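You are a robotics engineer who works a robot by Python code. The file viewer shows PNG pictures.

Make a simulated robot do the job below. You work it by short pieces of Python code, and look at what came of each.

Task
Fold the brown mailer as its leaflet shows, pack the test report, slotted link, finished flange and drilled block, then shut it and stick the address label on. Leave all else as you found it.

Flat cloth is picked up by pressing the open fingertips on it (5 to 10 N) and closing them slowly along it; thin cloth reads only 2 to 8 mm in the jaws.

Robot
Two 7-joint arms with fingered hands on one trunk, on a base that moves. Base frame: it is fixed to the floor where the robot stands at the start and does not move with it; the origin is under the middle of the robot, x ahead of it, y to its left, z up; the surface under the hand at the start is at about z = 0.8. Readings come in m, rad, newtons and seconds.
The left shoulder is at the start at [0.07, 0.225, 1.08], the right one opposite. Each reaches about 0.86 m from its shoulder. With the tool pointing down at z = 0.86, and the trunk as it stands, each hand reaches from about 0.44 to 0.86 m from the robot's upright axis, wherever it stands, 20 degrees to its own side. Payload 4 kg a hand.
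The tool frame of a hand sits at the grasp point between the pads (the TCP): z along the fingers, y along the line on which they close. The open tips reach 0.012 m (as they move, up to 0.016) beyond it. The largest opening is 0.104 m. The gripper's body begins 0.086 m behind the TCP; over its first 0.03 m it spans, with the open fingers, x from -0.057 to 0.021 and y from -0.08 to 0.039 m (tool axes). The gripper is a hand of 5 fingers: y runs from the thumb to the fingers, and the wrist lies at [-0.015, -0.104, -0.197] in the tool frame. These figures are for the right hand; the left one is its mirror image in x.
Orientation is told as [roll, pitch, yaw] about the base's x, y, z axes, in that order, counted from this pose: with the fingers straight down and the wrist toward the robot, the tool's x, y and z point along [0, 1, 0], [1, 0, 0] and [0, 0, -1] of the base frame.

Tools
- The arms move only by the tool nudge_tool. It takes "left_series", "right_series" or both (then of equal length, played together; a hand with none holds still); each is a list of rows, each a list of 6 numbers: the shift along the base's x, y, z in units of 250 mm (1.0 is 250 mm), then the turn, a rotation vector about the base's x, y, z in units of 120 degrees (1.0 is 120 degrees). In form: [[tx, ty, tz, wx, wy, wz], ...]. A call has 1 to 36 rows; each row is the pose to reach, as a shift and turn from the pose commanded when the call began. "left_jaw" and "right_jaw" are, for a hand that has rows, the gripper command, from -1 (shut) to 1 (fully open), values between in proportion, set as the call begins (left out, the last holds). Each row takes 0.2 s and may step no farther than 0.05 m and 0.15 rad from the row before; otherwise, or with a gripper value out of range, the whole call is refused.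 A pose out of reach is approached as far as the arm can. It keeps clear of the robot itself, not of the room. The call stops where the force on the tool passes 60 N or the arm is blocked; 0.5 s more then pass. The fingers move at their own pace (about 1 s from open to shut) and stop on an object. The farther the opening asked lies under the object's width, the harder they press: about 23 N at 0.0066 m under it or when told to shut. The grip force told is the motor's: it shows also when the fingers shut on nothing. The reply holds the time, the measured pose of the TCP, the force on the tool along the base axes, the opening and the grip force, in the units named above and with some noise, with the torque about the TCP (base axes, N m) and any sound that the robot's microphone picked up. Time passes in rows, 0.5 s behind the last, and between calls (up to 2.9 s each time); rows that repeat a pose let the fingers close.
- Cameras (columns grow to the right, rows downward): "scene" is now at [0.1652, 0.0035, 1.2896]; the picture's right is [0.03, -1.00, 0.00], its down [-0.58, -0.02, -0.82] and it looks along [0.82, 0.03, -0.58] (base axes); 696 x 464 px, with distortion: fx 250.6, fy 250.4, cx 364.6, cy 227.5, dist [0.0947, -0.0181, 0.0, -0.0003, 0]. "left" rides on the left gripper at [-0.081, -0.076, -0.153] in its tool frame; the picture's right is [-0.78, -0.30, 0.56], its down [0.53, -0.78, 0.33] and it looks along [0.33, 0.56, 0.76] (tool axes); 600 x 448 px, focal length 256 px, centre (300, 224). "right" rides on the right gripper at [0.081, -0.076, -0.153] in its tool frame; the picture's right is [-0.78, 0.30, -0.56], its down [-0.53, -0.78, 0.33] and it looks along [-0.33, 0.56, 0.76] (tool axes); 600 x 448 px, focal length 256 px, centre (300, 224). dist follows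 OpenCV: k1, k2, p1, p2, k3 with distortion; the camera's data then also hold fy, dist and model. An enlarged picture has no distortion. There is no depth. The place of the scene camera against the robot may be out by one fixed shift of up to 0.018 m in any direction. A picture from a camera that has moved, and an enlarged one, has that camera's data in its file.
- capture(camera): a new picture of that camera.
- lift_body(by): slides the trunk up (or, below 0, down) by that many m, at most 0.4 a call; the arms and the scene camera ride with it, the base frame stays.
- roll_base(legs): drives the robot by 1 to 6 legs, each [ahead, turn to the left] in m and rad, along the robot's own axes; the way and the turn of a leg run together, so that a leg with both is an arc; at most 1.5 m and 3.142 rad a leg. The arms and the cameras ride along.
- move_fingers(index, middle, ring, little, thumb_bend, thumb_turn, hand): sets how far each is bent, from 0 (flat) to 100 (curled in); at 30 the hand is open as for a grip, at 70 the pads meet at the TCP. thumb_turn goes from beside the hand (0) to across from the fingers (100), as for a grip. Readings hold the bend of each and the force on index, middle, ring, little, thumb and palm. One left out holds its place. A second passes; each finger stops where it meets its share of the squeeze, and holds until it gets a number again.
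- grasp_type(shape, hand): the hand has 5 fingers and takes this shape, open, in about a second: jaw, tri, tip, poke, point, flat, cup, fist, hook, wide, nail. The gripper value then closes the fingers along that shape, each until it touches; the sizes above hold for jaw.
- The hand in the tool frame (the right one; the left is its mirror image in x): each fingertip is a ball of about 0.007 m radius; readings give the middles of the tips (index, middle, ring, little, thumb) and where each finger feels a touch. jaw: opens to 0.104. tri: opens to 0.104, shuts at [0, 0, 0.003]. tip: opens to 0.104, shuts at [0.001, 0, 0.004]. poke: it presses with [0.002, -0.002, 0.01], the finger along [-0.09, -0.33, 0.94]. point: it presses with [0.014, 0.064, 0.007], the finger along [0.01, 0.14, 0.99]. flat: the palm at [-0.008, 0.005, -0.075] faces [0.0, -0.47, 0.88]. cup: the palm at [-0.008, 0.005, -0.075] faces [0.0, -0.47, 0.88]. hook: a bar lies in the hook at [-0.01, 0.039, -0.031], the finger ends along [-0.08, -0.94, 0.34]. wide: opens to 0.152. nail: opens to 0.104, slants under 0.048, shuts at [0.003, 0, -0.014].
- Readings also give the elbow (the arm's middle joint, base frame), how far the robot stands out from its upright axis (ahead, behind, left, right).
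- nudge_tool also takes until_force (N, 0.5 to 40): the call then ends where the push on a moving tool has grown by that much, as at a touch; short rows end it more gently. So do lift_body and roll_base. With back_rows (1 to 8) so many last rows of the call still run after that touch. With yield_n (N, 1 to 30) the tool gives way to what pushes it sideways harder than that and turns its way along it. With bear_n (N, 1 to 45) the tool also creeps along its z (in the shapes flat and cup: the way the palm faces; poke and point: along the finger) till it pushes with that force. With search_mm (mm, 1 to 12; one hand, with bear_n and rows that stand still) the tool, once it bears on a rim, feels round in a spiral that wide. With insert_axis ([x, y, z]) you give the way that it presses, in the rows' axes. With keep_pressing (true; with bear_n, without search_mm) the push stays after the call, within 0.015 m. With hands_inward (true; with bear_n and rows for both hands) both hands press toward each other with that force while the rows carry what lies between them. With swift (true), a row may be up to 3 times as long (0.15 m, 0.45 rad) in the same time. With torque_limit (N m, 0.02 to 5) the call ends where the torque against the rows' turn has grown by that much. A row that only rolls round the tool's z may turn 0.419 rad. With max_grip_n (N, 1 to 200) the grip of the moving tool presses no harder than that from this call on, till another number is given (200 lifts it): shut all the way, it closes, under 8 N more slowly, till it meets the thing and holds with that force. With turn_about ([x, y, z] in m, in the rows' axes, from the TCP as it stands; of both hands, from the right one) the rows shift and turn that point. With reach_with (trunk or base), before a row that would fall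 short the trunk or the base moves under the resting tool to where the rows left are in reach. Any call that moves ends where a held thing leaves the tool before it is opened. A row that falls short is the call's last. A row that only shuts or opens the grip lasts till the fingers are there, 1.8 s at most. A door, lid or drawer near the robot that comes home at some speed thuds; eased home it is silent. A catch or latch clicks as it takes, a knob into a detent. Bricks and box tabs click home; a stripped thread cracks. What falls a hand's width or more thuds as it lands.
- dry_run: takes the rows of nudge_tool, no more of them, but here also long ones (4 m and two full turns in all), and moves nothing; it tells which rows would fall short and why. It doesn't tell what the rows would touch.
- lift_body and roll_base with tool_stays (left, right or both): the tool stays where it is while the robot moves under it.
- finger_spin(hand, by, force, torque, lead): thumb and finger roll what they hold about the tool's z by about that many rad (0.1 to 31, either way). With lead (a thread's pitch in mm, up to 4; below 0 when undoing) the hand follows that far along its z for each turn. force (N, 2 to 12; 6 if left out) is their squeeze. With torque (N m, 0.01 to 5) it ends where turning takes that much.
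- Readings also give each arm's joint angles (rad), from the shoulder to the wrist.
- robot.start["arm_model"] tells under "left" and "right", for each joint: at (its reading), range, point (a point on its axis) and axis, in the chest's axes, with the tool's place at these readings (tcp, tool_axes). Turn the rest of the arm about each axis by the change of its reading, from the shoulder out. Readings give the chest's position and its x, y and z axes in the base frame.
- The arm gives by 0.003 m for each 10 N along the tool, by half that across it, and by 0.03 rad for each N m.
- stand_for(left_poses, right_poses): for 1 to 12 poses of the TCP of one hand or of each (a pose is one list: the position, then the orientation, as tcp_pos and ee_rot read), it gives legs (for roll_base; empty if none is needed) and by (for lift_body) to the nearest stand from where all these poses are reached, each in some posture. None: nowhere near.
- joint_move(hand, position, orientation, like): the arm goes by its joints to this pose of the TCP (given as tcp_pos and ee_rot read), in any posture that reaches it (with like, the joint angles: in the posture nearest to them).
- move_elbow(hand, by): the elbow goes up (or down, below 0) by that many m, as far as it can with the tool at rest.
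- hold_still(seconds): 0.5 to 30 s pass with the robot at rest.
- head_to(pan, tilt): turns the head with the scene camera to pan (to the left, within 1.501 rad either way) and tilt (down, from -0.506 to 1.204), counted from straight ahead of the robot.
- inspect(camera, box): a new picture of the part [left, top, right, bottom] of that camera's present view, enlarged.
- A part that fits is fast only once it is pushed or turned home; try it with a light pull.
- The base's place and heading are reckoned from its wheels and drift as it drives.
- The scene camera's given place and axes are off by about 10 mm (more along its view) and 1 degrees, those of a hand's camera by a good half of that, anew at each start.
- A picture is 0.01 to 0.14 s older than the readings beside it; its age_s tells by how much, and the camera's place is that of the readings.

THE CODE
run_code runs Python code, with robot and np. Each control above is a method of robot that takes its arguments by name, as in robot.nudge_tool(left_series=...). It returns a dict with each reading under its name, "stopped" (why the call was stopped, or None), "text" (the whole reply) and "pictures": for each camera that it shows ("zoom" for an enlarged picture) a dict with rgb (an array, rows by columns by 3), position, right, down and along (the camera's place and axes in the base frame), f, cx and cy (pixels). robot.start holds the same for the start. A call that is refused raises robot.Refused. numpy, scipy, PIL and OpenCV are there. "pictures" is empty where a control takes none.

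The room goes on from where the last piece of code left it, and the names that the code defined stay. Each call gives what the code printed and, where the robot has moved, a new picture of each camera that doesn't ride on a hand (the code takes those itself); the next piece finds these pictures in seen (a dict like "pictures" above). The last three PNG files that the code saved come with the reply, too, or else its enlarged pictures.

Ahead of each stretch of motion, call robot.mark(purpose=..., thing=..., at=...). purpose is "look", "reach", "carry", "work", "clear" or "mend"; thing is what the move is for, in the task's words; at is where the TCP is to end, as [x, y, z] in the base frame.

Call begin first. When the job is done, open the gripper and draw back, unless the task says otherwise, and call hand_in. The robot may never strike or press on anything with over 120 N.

Request:
begin()

```text
The code runs in /workdir/runs/start0.
time: 0.0
left_tcp_pos: [0.4635, 0.2369, 0.9924]
left_ee_rot: [0.0, 0.0, 0.0]
left_ft_force: [0.1, 0.3, 0.3]
left_ft_torque: [-0.03, 0.0, -0.01]
left_opening: 0.1039
left_gripper_force: 0.0
left_shape: jaw
left_bend: [30.0, 30.0, 30.0, 30.0, 30.0, 97.0]
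left_finger forces: [0.0, 0.0, 0.0, 0.0, 0.0, 0.0]
left_fingertips: [[-0.0057, 0.0574, 0.0025], [0.0108, 0.0591, 0.0048], [0.0273, 0.0605, 0.0005], [0.0428, 0.0576, -0.0189], [-0.0006, -0.059, 0.0024]]
left_joint angles: [1.023, 0.824, -0.456, 2.258, 1.026, -2.009, 0.878]
left_elbow: [0.2762, 0.4586, 0.9738]
right_tcp_pos: [0.4966, -0.1599, 1.0119]
right_ee_rot: [0.001, 0.0, 0.001]
right_ft_force: [0.0, 0.4, 0.2]
right_ft_torque: [0.01, -0.05, -0.01]
right_opening: 0.1037
right_gripper_force: 0.1
right_shape: jaw
right_bend: [30.0, 30.0, 30.0, 30.0, 30.0, 97.0]
right_finger forces: [0.0, 0.0, 0.0, 0.0, 0.0, 0.0]
right_fingertips: [[0.0055, 0.0579, 0.0032], [-0.0113, 0.0591, 0.004], [-0.0277, 0.0591, -0.0004], [-0.0435, 0.0574, -0.0191], [0.0, -0.059, 0.0026]]
right_joint angles: [1.278, 0.641, -0.745, 2.112, 0.986, -2.011, 1.026]
right_elbow: [0.3351, -0.4113, 1.014]
trunk travel left (down, up): [-0.575, 0.365]
robot x, y, heading: [0.002, 0.0007, -0.001]
stands out: [0.572, 0.27, 0.54, 0.489]
chest position: [0.0008, 0.0012, 1.0789]
chest axes: [[1.0, 0.0, -0.0002], [0.0, 1.0, 0.0], [0.0002, 0.0, 1.0]]
head pan, tilt: [0.031, 0.613]
at 0 s; pictures: scene
```

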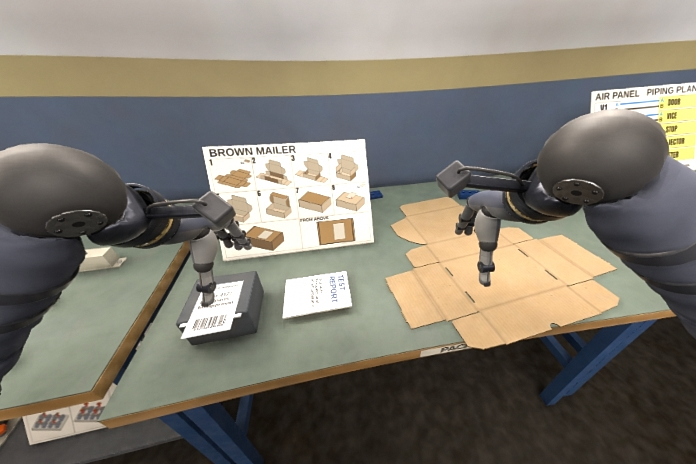

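```python
import os, json
print(os.getcwd(), os.listdir('.'))
print(robot.start.keys())
print(robot.start['arm_model'])
from PIL import Image
def save(p, name, s=1):
    im=Image.fromarray(p['rgb'])
    if s!=1: im=im.resize((int(im.width*s),int(im.height*s)),Image.LANCZOS)
    im.save(name)
r=robot.inspect(camera='scene', box=[195,135,385,265]); print(r['text'])
z=r['pictures']['zoom']; print(z['rgb'].shape, {k:v for k,v in z.items() if k!='rgb'})
save(z,'leaf.png')
r=robot.inspect(camera='scene', box=[375,185,635,360]); save(r['pictures']['zoom'],'blank.png')
r=robot.inspect(camera='scene', box=[165,250,365,360]); save(r['pictures']['zoom'],'label.png')
```

```text
/workdir/runs/start0 ['now.json', '.link', '.new', '.mark', '.shown', 'printed.txt', 'pics']
dict_keys(['stopped', 'text', 'time', 'left_tcp_pos', 'left_ee_rot', 'left_ft_force', 'left_ft_torque', 'left_opening', 'left_gripper_force', 'left_shape', 'left_bend', 'left_finger forces', 'left_fingertips', 'left_joint angles', 'left_elbow', 'right_tcp_pos', 'right_ee_rot', 'right_ft_force', 'right_ft_torque', 'right_opening', 'right_gripper_force', 'right_shape', 'right_bend', 'right_finger forces', 'right_fingertips', 'right_joint angles', 'right_elbow', 'trunk travel left (down, up)', 'robot x, y, heading', 'stands out', 'chest position', 'chest axes', 'head pan, tilt', 'pictures', 'arm_model'])
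{'left': {'at': [1.02294, 0.8238, -0.45605, 2.25828, 1.02625, -2.00887, 0.87808], 'range': [[-1.15192, 2.96706], [-0.40143, 2.56563], [-2.56563, 2.56563], [0.03491, 2.51327], [-2.86234, 2.86234], [-2.00713, 2.00713], [-3.00197, 3.00197]], 'point': [[0.0698, 0.155, 0.0001], [0.0698, 0.225, 0.0001], [0.1272, 0.2976, -0.0349], [0.2761, 0.4611, -0.1047], [0.315, 0.3995, -0.0345], [0.3585, 0.2526, 0.1103], [0.3916, 0.2526, 0.0664]], 'axis': [[0.0, -1.0, 0.0], [0.5208, 0.0, 0.8537], [-0.5801, -0.7337, 0.3538], [0.333, -0.61, -0.7191], [-0.2064, 0.697, -0.6868], [-0.6146, -0.6385, -0.4633], [-0.6019, 0.0, 0.7985]], 'slides': [False, False, False, False, False, False, False], 'tcp': [0.463, 0.2376, -0.0869], 'tool_axes': [[0.0001, 1.0, 0.0001], [1.0, -0.0001, 0.0001], [0.0001, 0.0001, -1.0]]}, 'right': {'at': [1.27706, 0.64001, -0.7456, 2.11237, 0.98594, -2.0101, 1.02608], 'range': [[-1.15192, 2.96706], [-0.40143, 2.56563], [-2.56563, 2.56563], [0.03491, 2.51327], [-2.86234, 2.86234], [-2.00713, 2.00713], [-3.00197, 3.00197]], 'point': [[0.0698, -0.155, 0.0001], [0.0698, -0.225, 0.0001], [0.1458, -0.2842, -0.0229], [0.3352, -0.4112, -0.0648], [0.3663, -0.3391, -0.001], [0.3913, -0.1759, 0.13], [0.4244, -0.1759, 0.0861]], 'axis': [[0.0, -1.0, 0.0], [-0.2893, 0.0, -0.9572], [0.7678, -0.5972, -0.2321], [-0.2237, -0.5893, 0.7763], [0.1186, 0.7741, 0.6218], [0.6831, -0.5181, 0.5147], [0.6018, 0.0, -0.7987]], 'slides': [False, False, False, False, False, False, False], 'tcp': [0.4957, -0.1609, -0.0672], 'tool_axes': [[0.0, 1.0, 0.0], [1.0, 0.0, -0.0001], [-0.0001, 0.0, -1.0]]}}
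3.57 times; it has an f, cx and cy of its own
(460, 696, 3) {'position': array([0.1652, 0.0035, 1.2896]), 'right': array([ 0.0306, -0.9995,  0.    ]), 'down': array([-0.5753, -0.0177, -0.8177]), 'along': array([ 0.8174,  0.025 , -0.5756]), 'f': 894.7, 'cx': 603.0, 'cy': 326.2, 'age_s': 0.031}
at 0 s; pictures: leaf.png, blank.png, label.png
```

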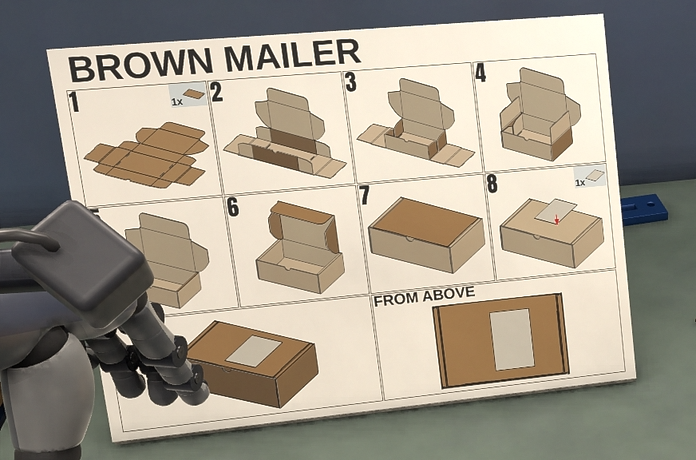

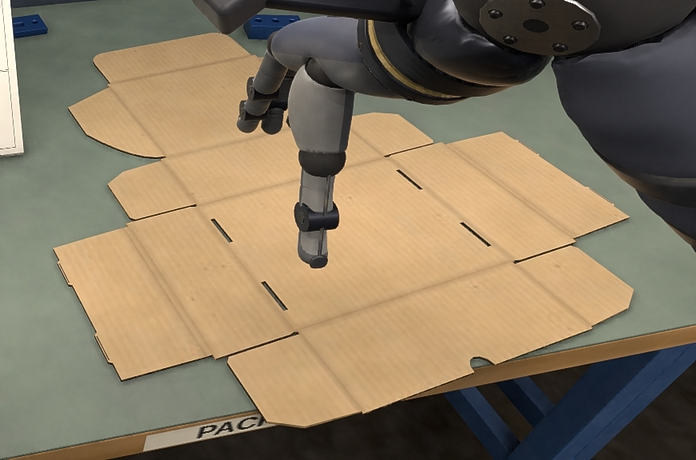

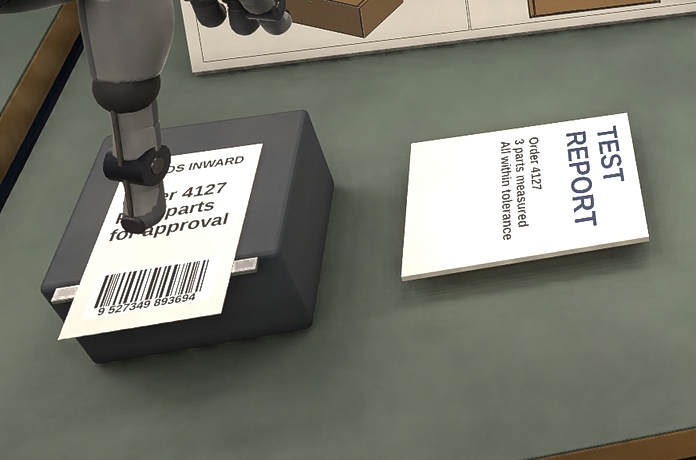

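```python
def zoom(cam, box, name):
    r=robot.inspect(camera=cam, box=box); z=r['pictures']['zoom']; save(z,name); return z
zoom('scene',[205,150,295,198],'a.png')
zoom('scene',[285,145,375,193],'b.png')
zoom('scene',[215,185,305,233],'c.png')
```

```text
at 0 s; pictures: a.png, b.png, c.png
```

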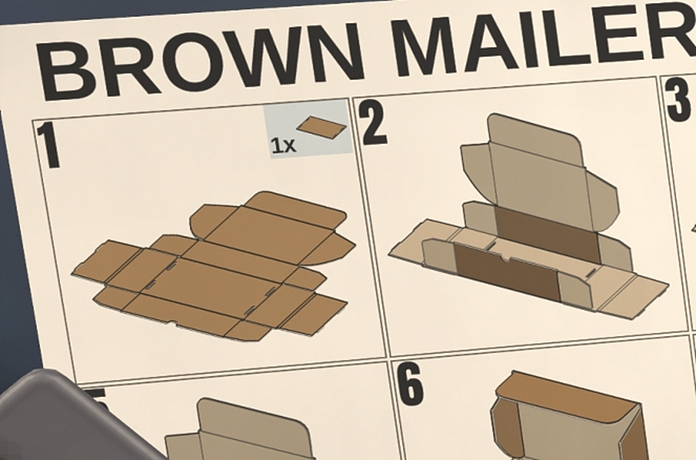

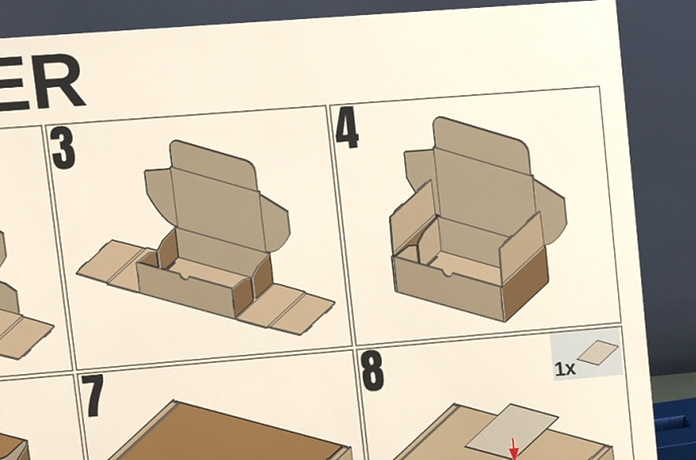

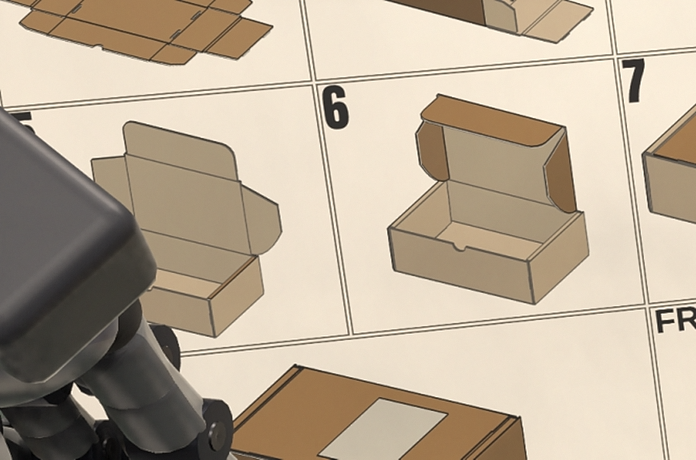

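```python
zoom('scene',[285,180,385,250],'a.png')
pl=robot.capture(camera='left')['pictures']['left']; save(pl,'b.png',1.5)
pr=robot.capture(camera='right')['pictures']['right']; save(pr,'c.png',1.5)
print({k:v for k,v in pl.items() if k!='rgb'})
print({k:v for k,v in robot.start['pictures']['scene'].items() if k!='rgb'})
```

```text
{'position': array([0.3878, 0.157 , 1.1455]), 'right': array([-0.2968, -0.776 , -0.5565]), 'down': array([-0.7766,  0.5353, -0.3323]), 'along': array([ 0.5558,  0.3336, -0.7614]), 'f': 256.0, 'cx': 300.0, 'cy': 224.0, 'age_s': 0.045}
{'position': array([0.1652, 0.0035, 1.2896]), 'right': array([ 0.0306, -0.9995,  0.    ]), 'down': array([-0.5753, -0.0177, -0.8177]), 'along': array([ 0.8174,  0.025 , -0.5756]), 'f': 250.6, 'cx': 364.6, 'cy': 227.5, 'fy': 250.4, 'dist': array([ 0.0947, -0.0181,  0.    , -0.0003,  0.    ]), 'model': 'radial', 'age_s': 0.031}
at 0 s; pictures: a.png, b.png, c.png
```

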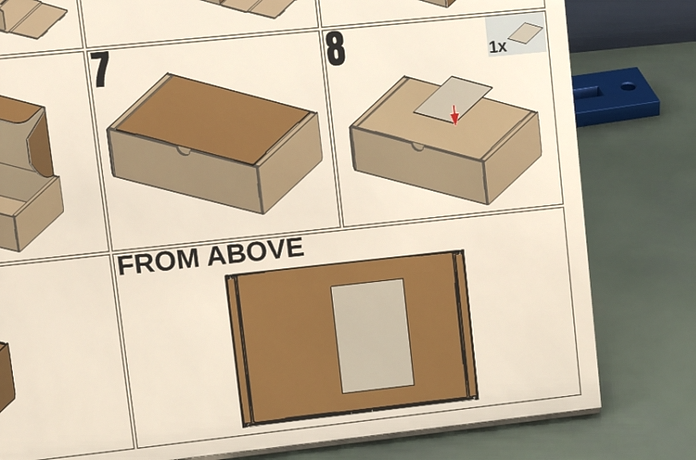

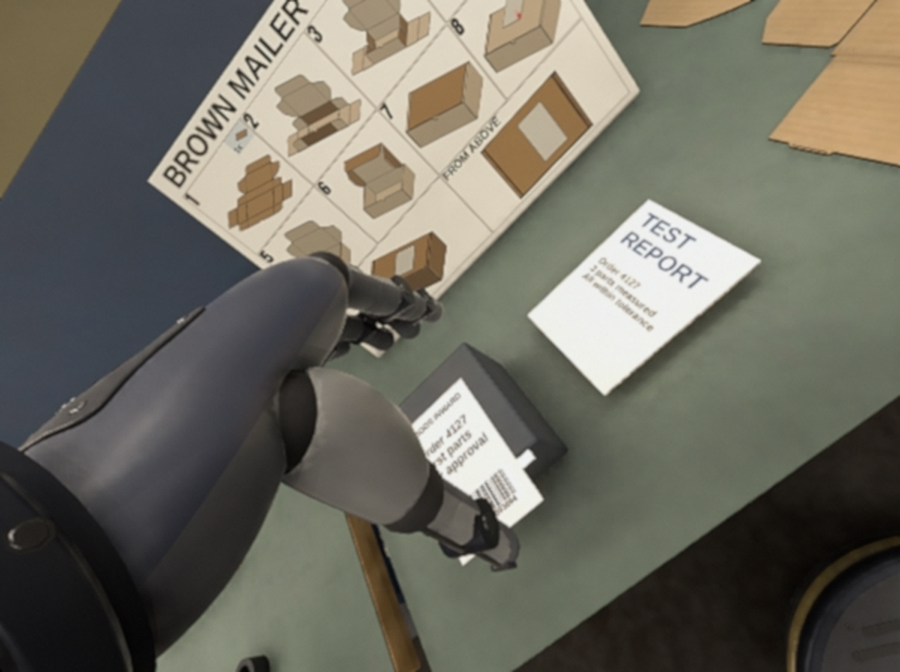

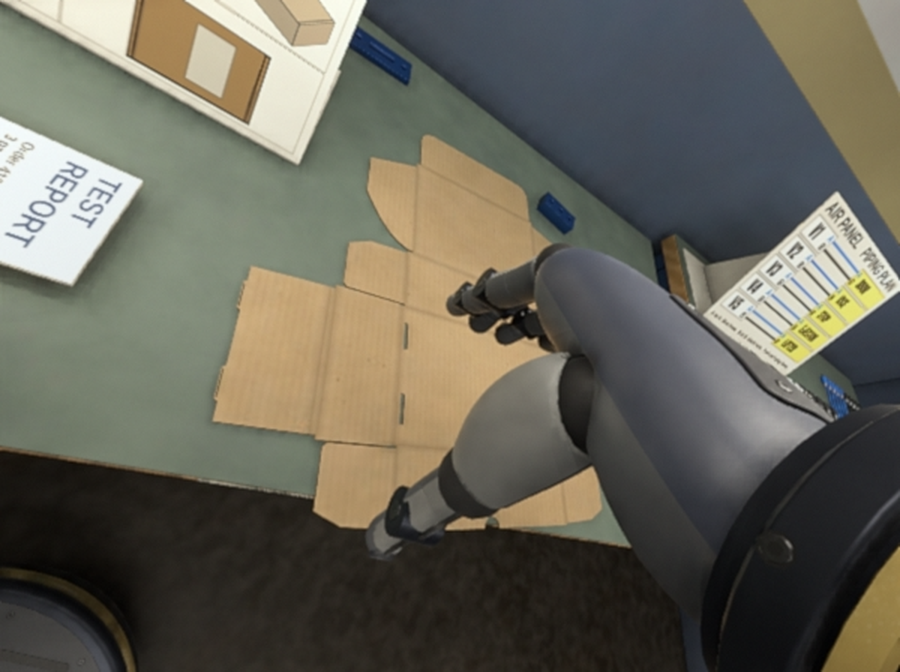

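```python
zoom('right',[220,0,420,170],'a.png')
zoom('scene',[360,150,560,280],'b.png')
zoom('scene',[560,130,696,330],'c.png')
```

```text
at 0 s; pictures: a.png, b.png, c.png
```

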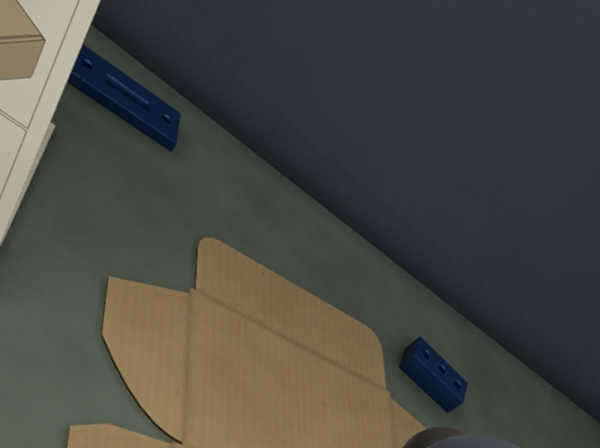

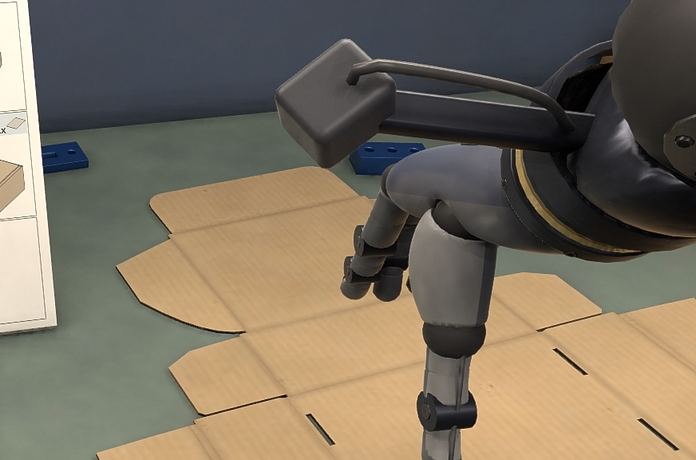

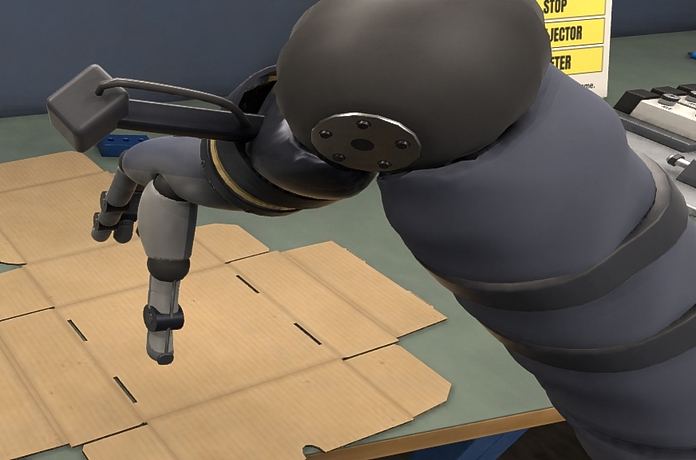

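```python
import cv2
from scipy.spatial.transform import Rotation as Rot
def proj(p, X):
    X=np.asarray(X,float); d=X-np.asarray(p['position'])
    x=d@p['right']; y=d@p['down']; z=d@p['along']
    a=x/z; b=y/z
    if 'dist' in p and p['dist'] is not None:
        k1,k2,p1,p2,k3=p['dist']; r2=a*a+b*b; s=1+k1*r2+k2*r2**2+k3*r2**3
        a,b=a*s+2*p1*a*b+p2*(r2+2*a*a), b*s+p1*(r2+2*b*b)+2*p2*a*b
    u=p['cx']+p['f']*a; v=p['cy']+p.get('fy',p['f'])*b
    u=np.where(z>0.01,u,-1e4)
    return np.stack([u,v],-1)
def ray(p,u,v):
    a=(u-p['cx'])/p['f']; b=(v-p['cy'])/p.get('fy',p['f'])
    if 'dist' in p and p['dist'] is not None:
        q=cv2.undistortPoints(np.array([[[a,b]]],float),np.eye(3),np.array(p['dist']))[0,0]; a,b=q
    d=a*p['right']+b*p['down']+p['along']; return d/np.linalg.norm(d)
def hit(p,u,v,z=0.8):
    d=ray(p,u,v); o=np.asarray(p['position']); return o+d*(z-o[2])/d[2]
def tri(obs):
    A=np.zeros((3,3)); b=np.zeros(3)
    for p,u,v in obs:
        d=ray(p,u,v); M=np.eye(3)-np.outer(d,d); A+=M; b+=M@p['position']
    X=np.linalg.solve(A,b)
    return X,[float(np.linalg.norm((np.eye(3)-np.outer(ray(p,u,v),ray(p,u,v)))@(X-p['position']))) for p,u,v in obs]
def top(p,xr,yr,z=0.8,res=0.001,grid=0.05):
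    xs=np.arange(xr[1],xr[0],-res); ys=np.arange(yr[1],yr[0],-res)
    Y,X=np.meshgrid(ys,xs); P=np.stack([X,Y,np.full_like(X,z)],-1)
    uv=proj(p,P).astype(np.float32)
    im=cv2.remap(p['rgb'],uv[...,0],uv[...,1],cv2.INTER_CUBIC)
    im=np.ascontiguousarray(im)
    if grid:
        for x in np.arange(np.ceil(xr[0]/grid)*grid,xr[1],grid):
            r=int(round((xr[1]-x)/res)); cv2.line(im,(0,r),(8,r),(255,255,0),1); cv2.putText(im,'%.2f'%x,(10,r+4),0,0.35,(255,255,0),1)
            for y in np.arange(np.ceil(yr[0]/grid)*grid,yr[1],grid):
                c=int(round((yr[1]-y)/res)); cv2.circle(im,(c,r),1,(255,0,0),-1)
        for y in np.arange(np.ceil(yr[0]/grid)*grid,yr[1],grid):
            c=int(round((yr[1]-y)/res)); cv2.line(im,(c,0),(c,8),(255,255,0),1); cv2.putText(im,'%.2f'%y,(c-14,20),0,0.35,(255,255,0),1)
    return im
S0=robot.start['pictures']['scene']; R0=pr; L0=pl
Image.fromarray(top(S0,(0.3,1.15),(-0.8,0.5),res=0.0012)).save('a.png')
Image.fromarray(top(R0,(0.3,1.15),(-0.8,0.5),res=0.0012)).save('b.png')
Image.fromarray(top(L0,(0.3,1.15),(-0.8,0.5),res=0.0012)).save('c.png')
```

```text
at 0 s; pictures: a.png, b.png, c.png
```

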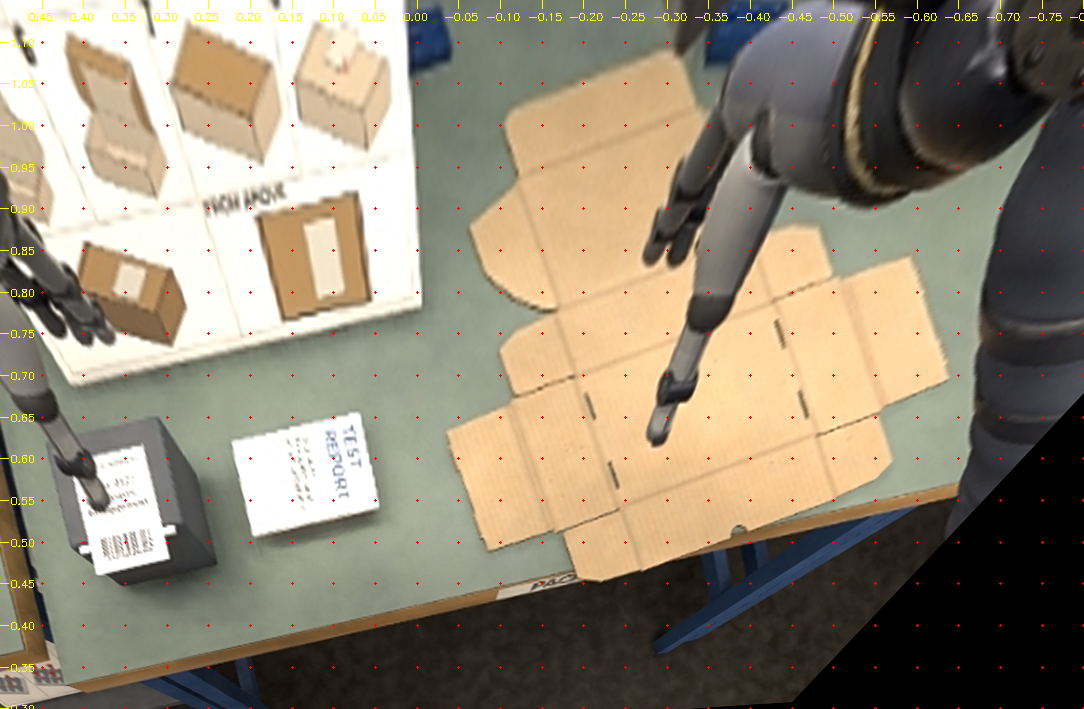

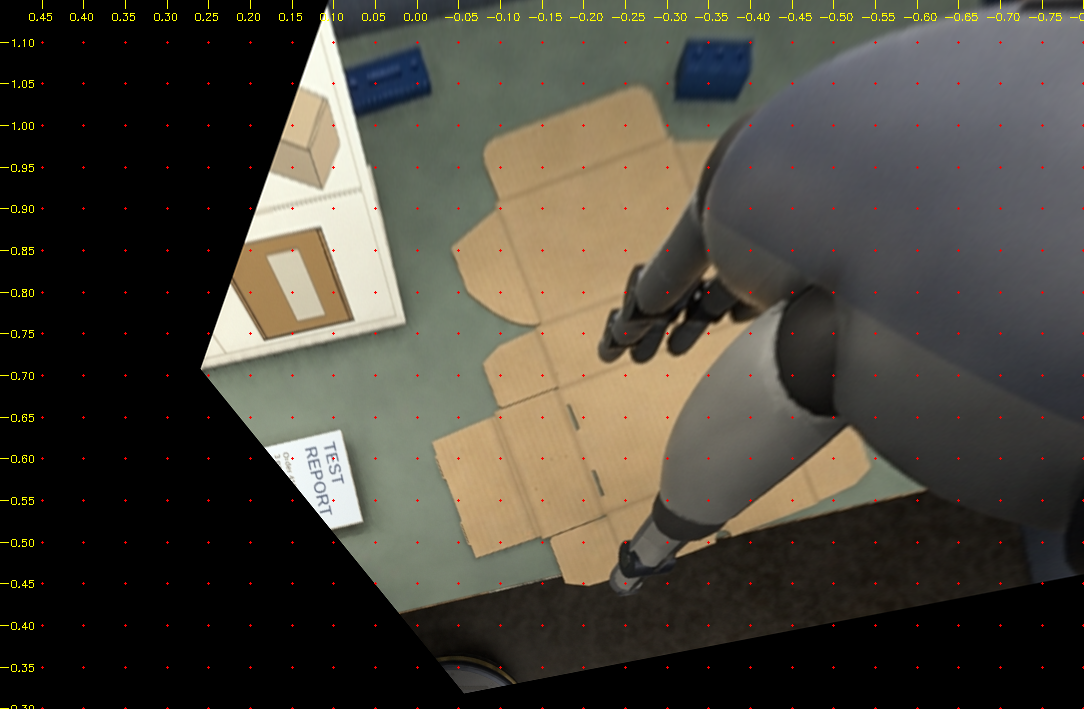

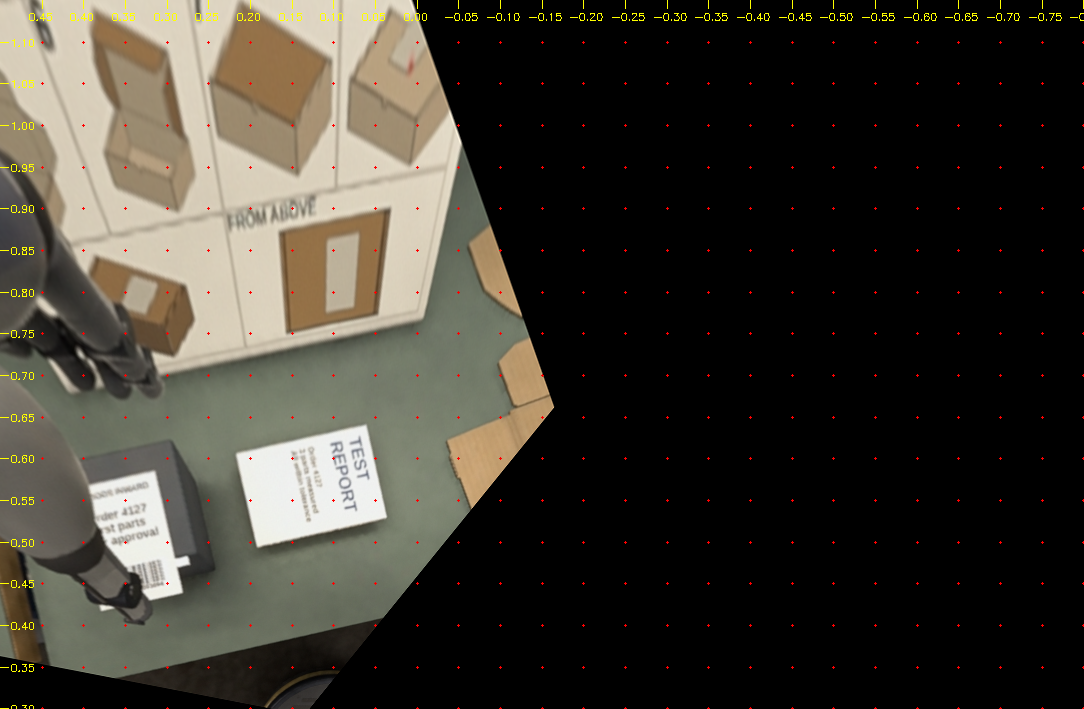

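```python
Z1=zoom('scene',[380,255,496,355],'a.png')
Z2=zoom('scene',[380,185,496,275],'b.png')
Z3=zoom('scene',[515,225,631,335],'c.png')
```

```text
at 0 s; pictures: a.png, b.png, c.png
```

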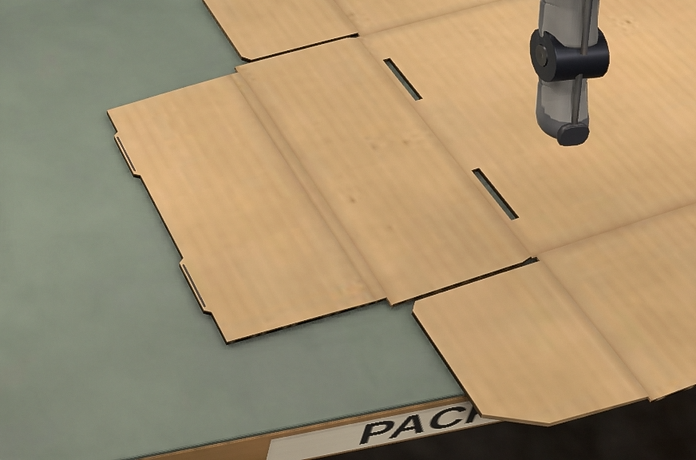

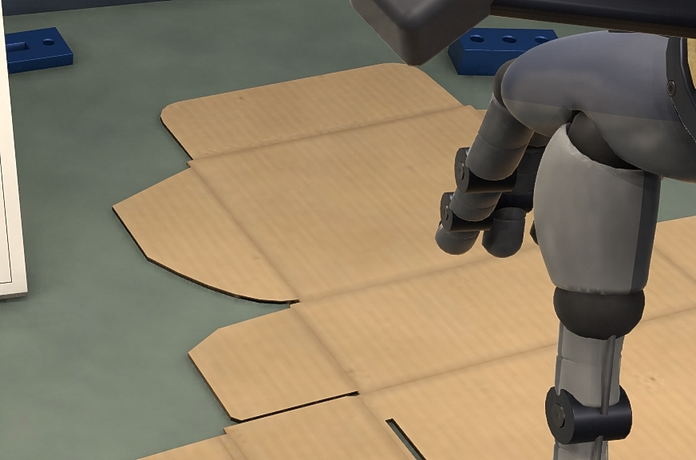

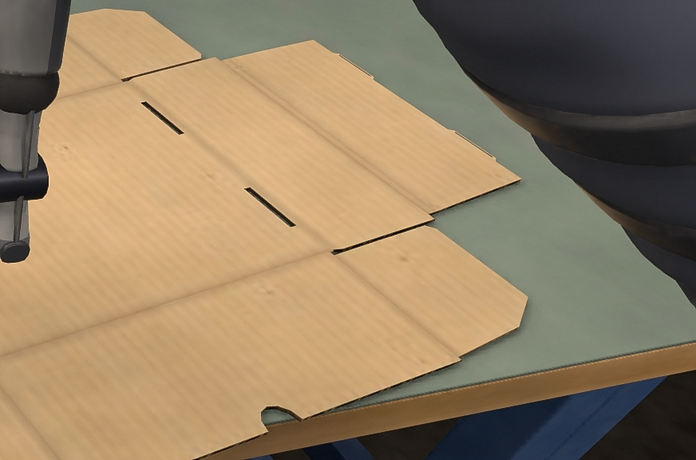

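```python
Z4=zoom('right',[130,160,330,370],'a.png')
Z5=zoom('left',[330,110,530,280],'b.png')
Z6=zoom('left',[410,0,600,130],'c.png')
```

```text
at 0 s; pictures: a.png, b.png, c.png
```

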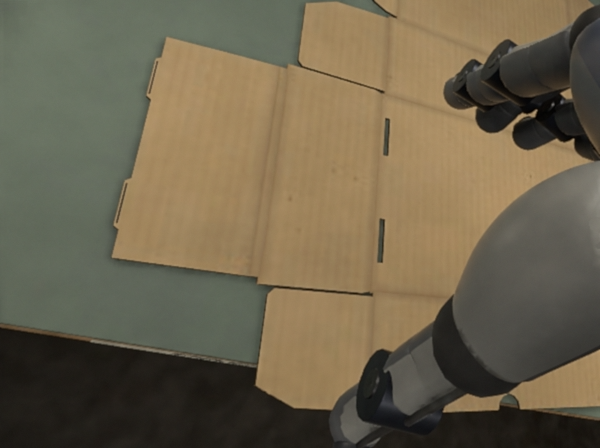

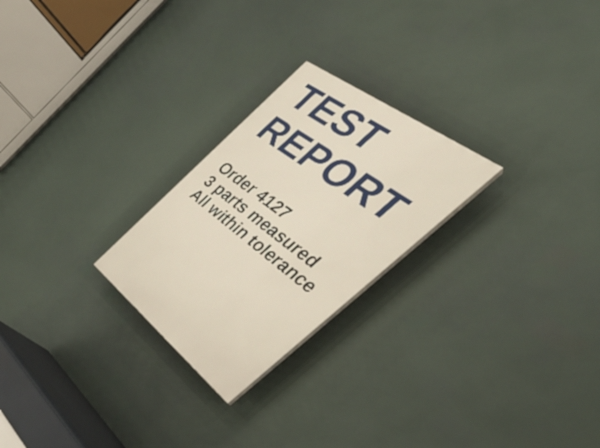

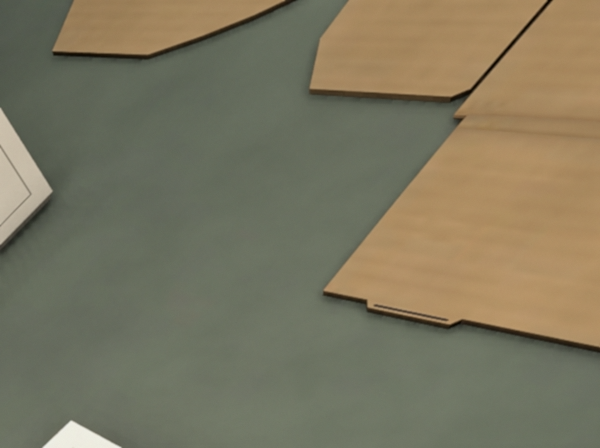

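```python
pts={
'innerL_back':[(Z1,107,111),(Z4,167,37),(Z6,323,292)],
'innerL_front':[(Z1,227,341),(Z4,112,257)],
'sideL_back':[(Z1,236,68),(Z4,289,65),(Z6,454,115)],
'sideL_front':[(Z1,391,304),(Z4,258,283)],
'slot1a':[(Z1,387,59),(Z4,387,119)],
'slot2b':[(Z1,515,218),(Z4,381,262)],
'dustL':[(Z2,112,207),(Z6,53,51)],
'earBL':[(Z2,188,353),(Z4,306,3),(Z6,310,89)],
'earFL':[(Z1,481,414),(Z4,256,384)],
}
for k,o in pts.items():
    X,e=tri(o); print(k,X.round(4),np.round(e,4),[hit(*a).round(3)[:2] for a in o])
Z7=zoom('scene',[270,255,366,330],'a.png')
Z8=zoom('right',[0,60,120,200],'b.png')
Z9=zoom('left',[255,215,395,375],'c.png')
```

```text
innerL_back [ 0.6079 -0.0271  0.8215] [0.0074 0.0043 0.0035] [array([ 0.631, -0.036]), array([ 0.62 , -0.019]), array([ 0.621, -0.035])]
innerL_front [ 0.4748 -0.077   0.8246] [0.0054 0.0054] [array([ 0.489, -0.086]), array([ 0.481, -0.071])]
sideL_back [ 0.6432 -0.0995  0.8196] [0.0085 0.0055 0.0035] [array([ 0.667, -0.113]), array([ 0.655, -0.095]), array([ 0.656, -0.11 ])]
sideL_front [ 0.4973 -0.1534  0.8209] [0.0061 0.0061] [array([ 0.511, -0.167]), array([ 0.504, -0.152])]
slot1a [ 0.6287 -0.1754  0.8488] [0.0073 0.0073] [array([ 0.677, -0.203]), array([ 0.664, -0.182])]
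slot2b [ 0.5477 -0.2245  0.8189] [0.0071 0.0071] [array([ 0.563, -0.242]), array([ 0.556, -0.225])]
dustL [ 0.8575 -0.0615  0.8055] [0.0055 0.0055] [array([ 0.875, -0.063]), array([ 0.856, -0.062])]
earBL [ 0.6962 -0.0853  0.8233] [0.0092 0.0056 0.0041] [array([ 0.728, -0.099]), array([ 0.714, -0.08 ]), array([ 0.715, -0.097])]
earFL [ 0.4488 -0.1814  0.8139] [0.006 0.006] [array([ 0.456, -0.193]), array([ 0.451, -0.179])]
at 0 s; pictures: a.png, b.png, c.png
```

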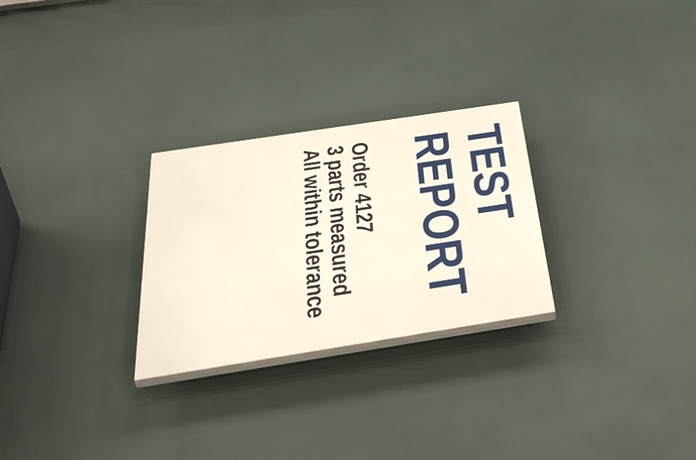

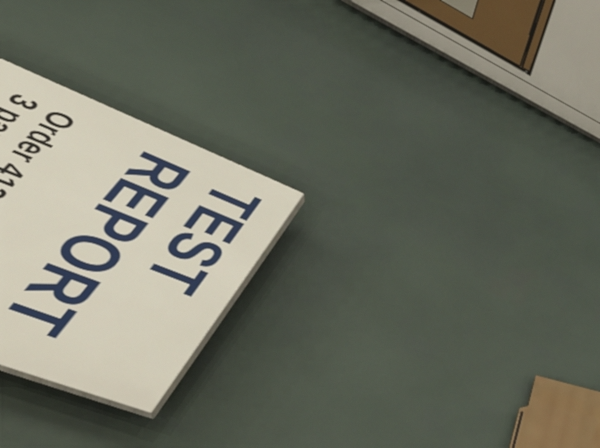

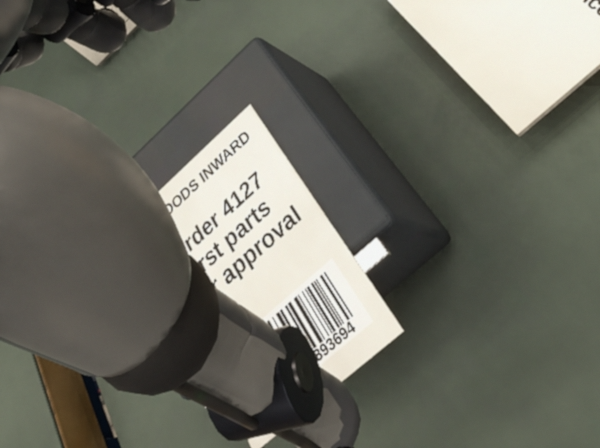

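```python
pts2={
'rep_BR':[(Z7,518,101),(Z8,304,193),(Z5,307,61)],
'rep_FR':[(Z7,555,312),(Z8,153,412),(Z5,503,167)],
'rep_FL':[(Z7,134,380),(Z5,228,402)],
'rep_BL':[(Z7,151,153),(Z5,94,264)],
}
for k,o in pts2.items():
    X,e=tri(o); print(k,X.round(4),np.round(e,4))
ZA=zoom('scene',[165,260,275,355],'a.png')
ZB=zoom('scene',[600,200,696,330],'b.png')
ZC=zoom('scene',[0,220,230,464],'c.png')
```

```text
rep_BR [0.6101 0.0692 0.8417] [0.006  0.0028 0.0035]
rep_FR [0.5144 0.047  0.8374] [0.0054 0.0034 0.0023]
rep_FL [0.4877 0.1869 0.827 ] [0.0023 0.0023]
rep_BL [0.5887 0.2097 0.8293] [0.0028 0.0028]
at 0 s; pictures: a.png, b.png, c.png
```

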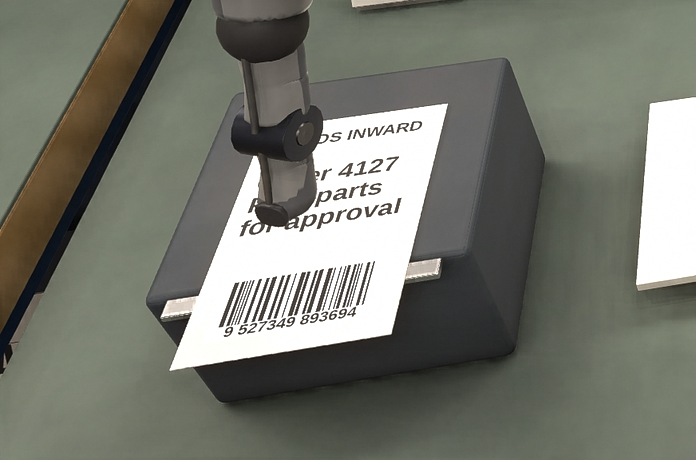

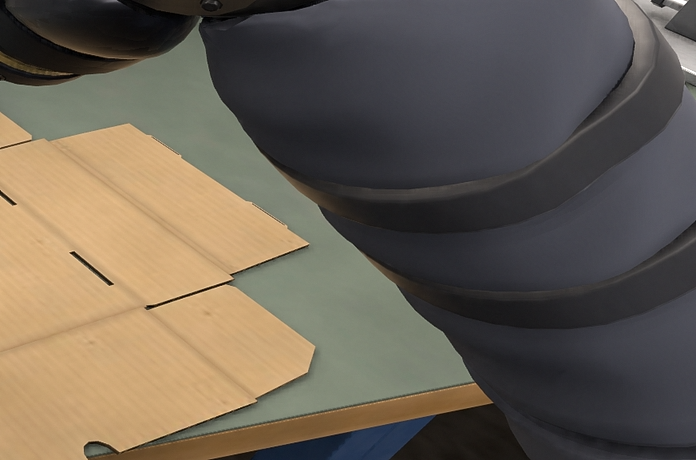

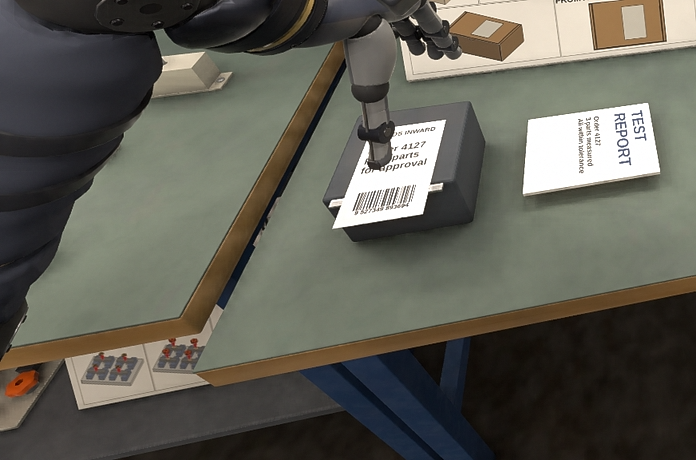

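```python
zoom('right',[230,310,330,385],'a.png')
zoom('right',[285,165,385,240],'b.png')
zoom('scene',[440,190,520,295],'c.png')
import inspect as _i
print([m for m in dir(robot) if not m.startswith('_')])
```

```text
['Refused', 'start']
at 0 s; pictures: a.png, b.png, c.png
```

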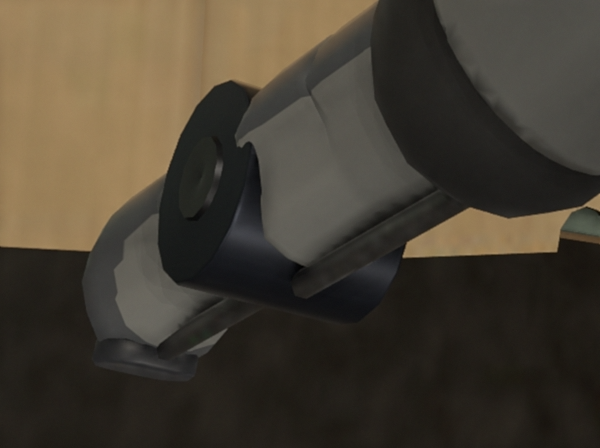

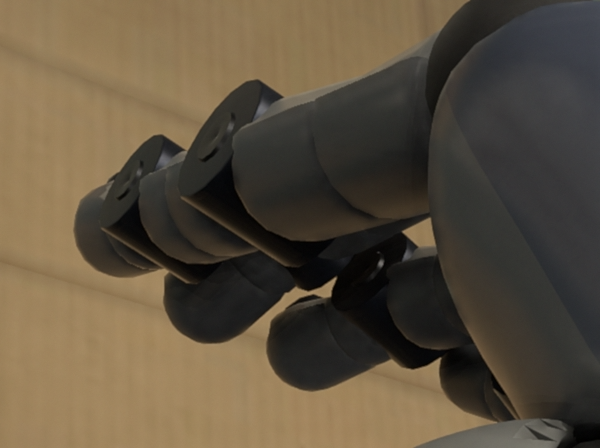

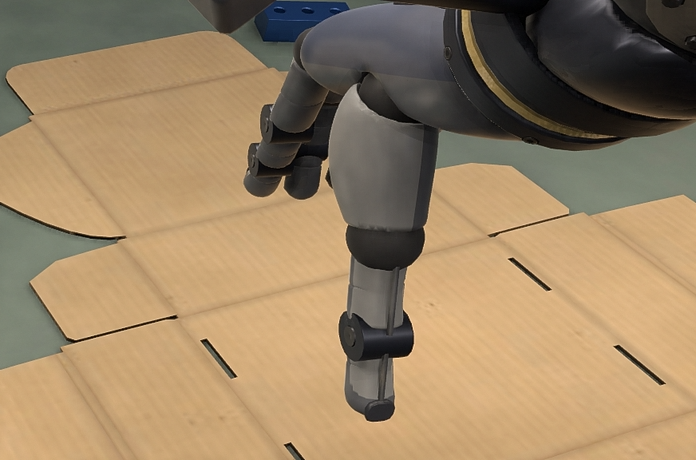

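```python
robot.mark(purpose='look', thing='brown mailer', at=robot.start['right_tcp_pos'])
r=robot.head_to(pan=-0.95, tilt=0.75); print(r['text'])
```

```text
time: 1.6
left_tcp_pos: [0.4635, 0.2369, 0.9924]
left_ee_rot: [0.0, 0.0, 0.0]
left_ft_force: [0.2, -0.5, -0.5]
left_ft_torque: [0.0, -0.04, 0.02]
left_opening: 0.1039
left_gripper_force: 0.1
left_shape: jaw
left_bend: [30.0, 30.0, 30.0, 30.0, 30.0, 97.0]
left_finger forces: [0.0, 0.1, 0.0, 0.0, 0.0, 0.1]
left_fingertips: [[-0.0057, 0.0574, 0.0025], [0.0108, 0.0591, 0.0048], [0.0273, 0.0605, 0.0005], [0.0428, 0.0576, -0.0189], [-0.0006, -0.059, 0.0024]]
left_joint angles: [1.023, 0.824, -0.456, 2.258, 1.026, -2.009, 0.878]
left_elbow: [0.2762, 0.4586, 0.9738]
right_tcp_pos: [0.4966, -0.1599, 1.0119]
right_ee_rot: [0.001, 0.0, 0.001]
right_ft_force: [0.1, 0.1, -0.2]
right_ft_torque: [-0.03, 0.04, 0.0]
right_opening: 0.1037
right_gripper_force: 0.0
right_shape: jaw
right_bend: [30.0, 30.0, 30.0, 30.0, 30.0, 97.0]
right_finger forces: [0.0, 0.0, 0.0, 0.0, 0.1, 0.1]
right_fingertips: [[0.0055, 0.0579, 0.0032], [-0.0113, 0.0591, 0.004], [-0.0277, 0.0591, -0.0004], [-0.0435, 0.0574, -0.0191], [0.0, -0.059, 0.0026]]
right_joint angles: [1.278, 0.641, -0.745, 2.112, 0.986, -2.011, 1.026]
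right_elbow: [0.3351, -0.4113, 1.014]
trunk travel left (down, up): [-0.575, 0.365]
robot x, y, heading: [0.002, 0.0007, -0.001]
stands out: [0.572, 0.27, 0.54, 0.489]
chest position: [0.0008, 0.0012, 1.0789]
chest axes: [[1.0, 0.0, -0.0002], [0.0, 1.0, 0.0], [0.0002, 0.0, 1.0]]
head pan, tilt: [-0.951, 0.752]
at 2 s; pictures: scene
```

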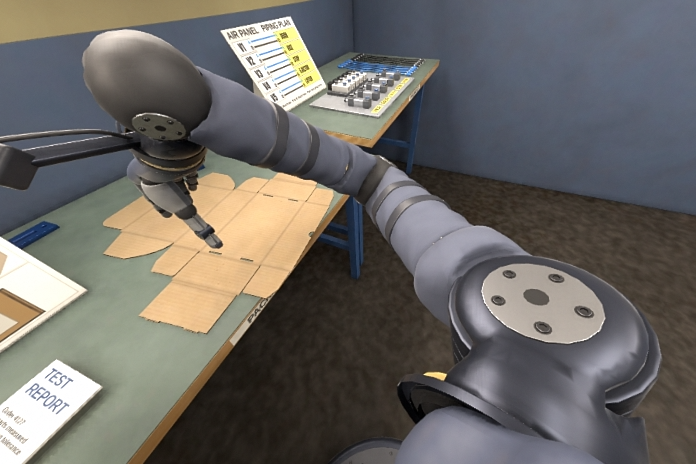

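```python
S1=seen['scene']
zt=0.818
P={'slotL_back_a':(Z1,387,59),'slotL_back_b':(Z1,420,98),'slotL_front_a':(Z1,476,169),'slotL_front_b':(Z1,515,218),
'slotR_back_a':(Z3,144,102),'slotR_back_b':(Z3,182,133),'slotR_front_a':(Z3,248,189),'slotR_front_b':(Z3,292,225),
'baseBL':(Z1,358,36),'baseFL':(Z1,537,260),'baseBR':(Z3,123,80),'baseFR':(Z3,333,252),
'innerL_B':(Z1,107,111),'innerL_F':(Z1,227,341),'innerR_B':(Z3,312,40),'innerR_F':(Z3,521,179),
'sideL_B':(Z1,236,68),'sideL_F':(Z1,391,304),'sideR_B':(Z3,217,57),'sideR_F':(Z3,434,219),
'frontL':(Z1,652,400),'frontR':(Z3,461,359),'earFL1':(Z1,413,309),'earFL2':(Z1,481,414),'earFL3':(Z1,548,423),
'lidBL':(Z2,187,162),'lidFL':(Z2,298,301),'backTL':(Z2,290,307),'dustL':(Z2,112,207),'dustL2':(Z2,147,257),'tuckL':(Z2,176,102),'tuckR':(Z2,400,63),'tuckLL':(Z2,161,118),'earBL1':(Z2,188,353),'earBL2':(Z2,220,328),
'edge1':(Z1,130,459),'edge2':(Z1,455,397),'edge3':(Z3,696,345)}
W={k:hit(*v,z=zt) for k,v in P.items()}
c=np.mean([W[k] for k in P if k.startswith('slot')],0)
d=(W['innerL_B']+W['innerL_F']-W['innerR_B']-W['innerR_F']); th=np.arctan2(-d[0],d[1])
print(c,np.degrees(th))
Rb=Rot.from_euler('z',th).as_matrix()
for k in W: print(k,(Rb.T@(W[k]-c)).round(4)[:2], W[k].round(3)[:2])
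Image.fromarray(top(S1,(0.3,1.15),(-1.0,0.3),z=zt,res=0.0012)).save('a.png')
```

```text
[ 0.64470514 -0.32366827  0.818     ] 20.576363946692712
slotL_back_a [0.0581 0.1153] [ 0.659 -0.195]
slotL_back_b [0.0261 0.1155] [ 0.629 -0.206]
slotL_front_a [-0.0258  0.1177] [ 0.579 -0.223]
slotL_front_b [-0.058  0.119] [ 0.549 -0.233]
slotR_back_a [ 0.0585 -0.1197] [ 0.742 -0.415]
slotR_back_b [ 0.026  -0.1186] [ 0.711 -0.426]
slotR_front_a [-0.0269 -0.1152] [ 0.66  -0.441]
slotR_front_b [-0.0579 -0.1141] [ 0.631 -0.451]
baseBL [0.0799 0.1205] [ 0.677 -0.183]
baseFL [-0.0818  0.1251] [ 0.524 -0.235]
baseBR [ 0.0817 -0.1244] [ 0.765 -0.411]
baseFR [-0.0813 -0.1176] [ 0.61  -0.462]
innerL_B [0.0725 0.2815] [ 0.614 -0.035]
innerL_F [-0.0727  0.2843] [ 0.477 -0.083]
innerR_B [ 0.0743 -0.2892] [ 0.816 -0.568]
innerR_F [-0.0744 -0.2817] [ 0.674 -0.614]
sideL_B [0.0793 0.2   ] [ 0.649 -0.109]
sideL_F [-0.08    0.2044] [ 0.498 -0.16 ]
sideR_B [ 0.0809 -0.2073] [ 0.793 -0.489]
sideR_F [-0.0814 -0.1977] [ 0.638 -0.537]
frontL [-0.1561  0.126 ] [ 0.454 -0.261]
frontR [-0.1569 -0.1132] [ 0.538 -0.485]
earFL1 [-0.0855  0.1964] [ 0.496 -0.17 ]
earFL2 [-0.1379  0.1988] [ 0.446 -0.186]
earFL3 [-0.1503  0.1748] [ 0.443 -0.213]
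lidBL [0.3165 0.1043] [ 0.904 -0.115]
lidFL [0.1598 0.1101] [ 0.756 -0.164]
backTL [0.1564 0.1174] [ 0.75  -0.159]
dustL [0.2835 0.1742] [ 0.849 -0.061]
dustL2 [0.2273 0.1755] [ 0.796 -0.079]
tuckL [0.3925 0.0755] [ 0.986 -0.115]
tuckR [ 0.3911 -0.114 ] [ 1.051 -0.293]
tuckLL [0.3753 0.0958] [ 0.962 -0.102]
earBL1 [0.1391 0.1915] [ 0.708 -0.095]
earBL2 [0.1526 0.1647] [ 0.73  -0.116]
edge1 [-0.108   0.3466] [ 0.422 -0.037]
edge2 [-0.1279  0.2045] [ 0.453 -0.177]
edge3 [-0.1903 -0.2383] [ 0.55  -0.614]
at 2 s; pictures: a.png
```

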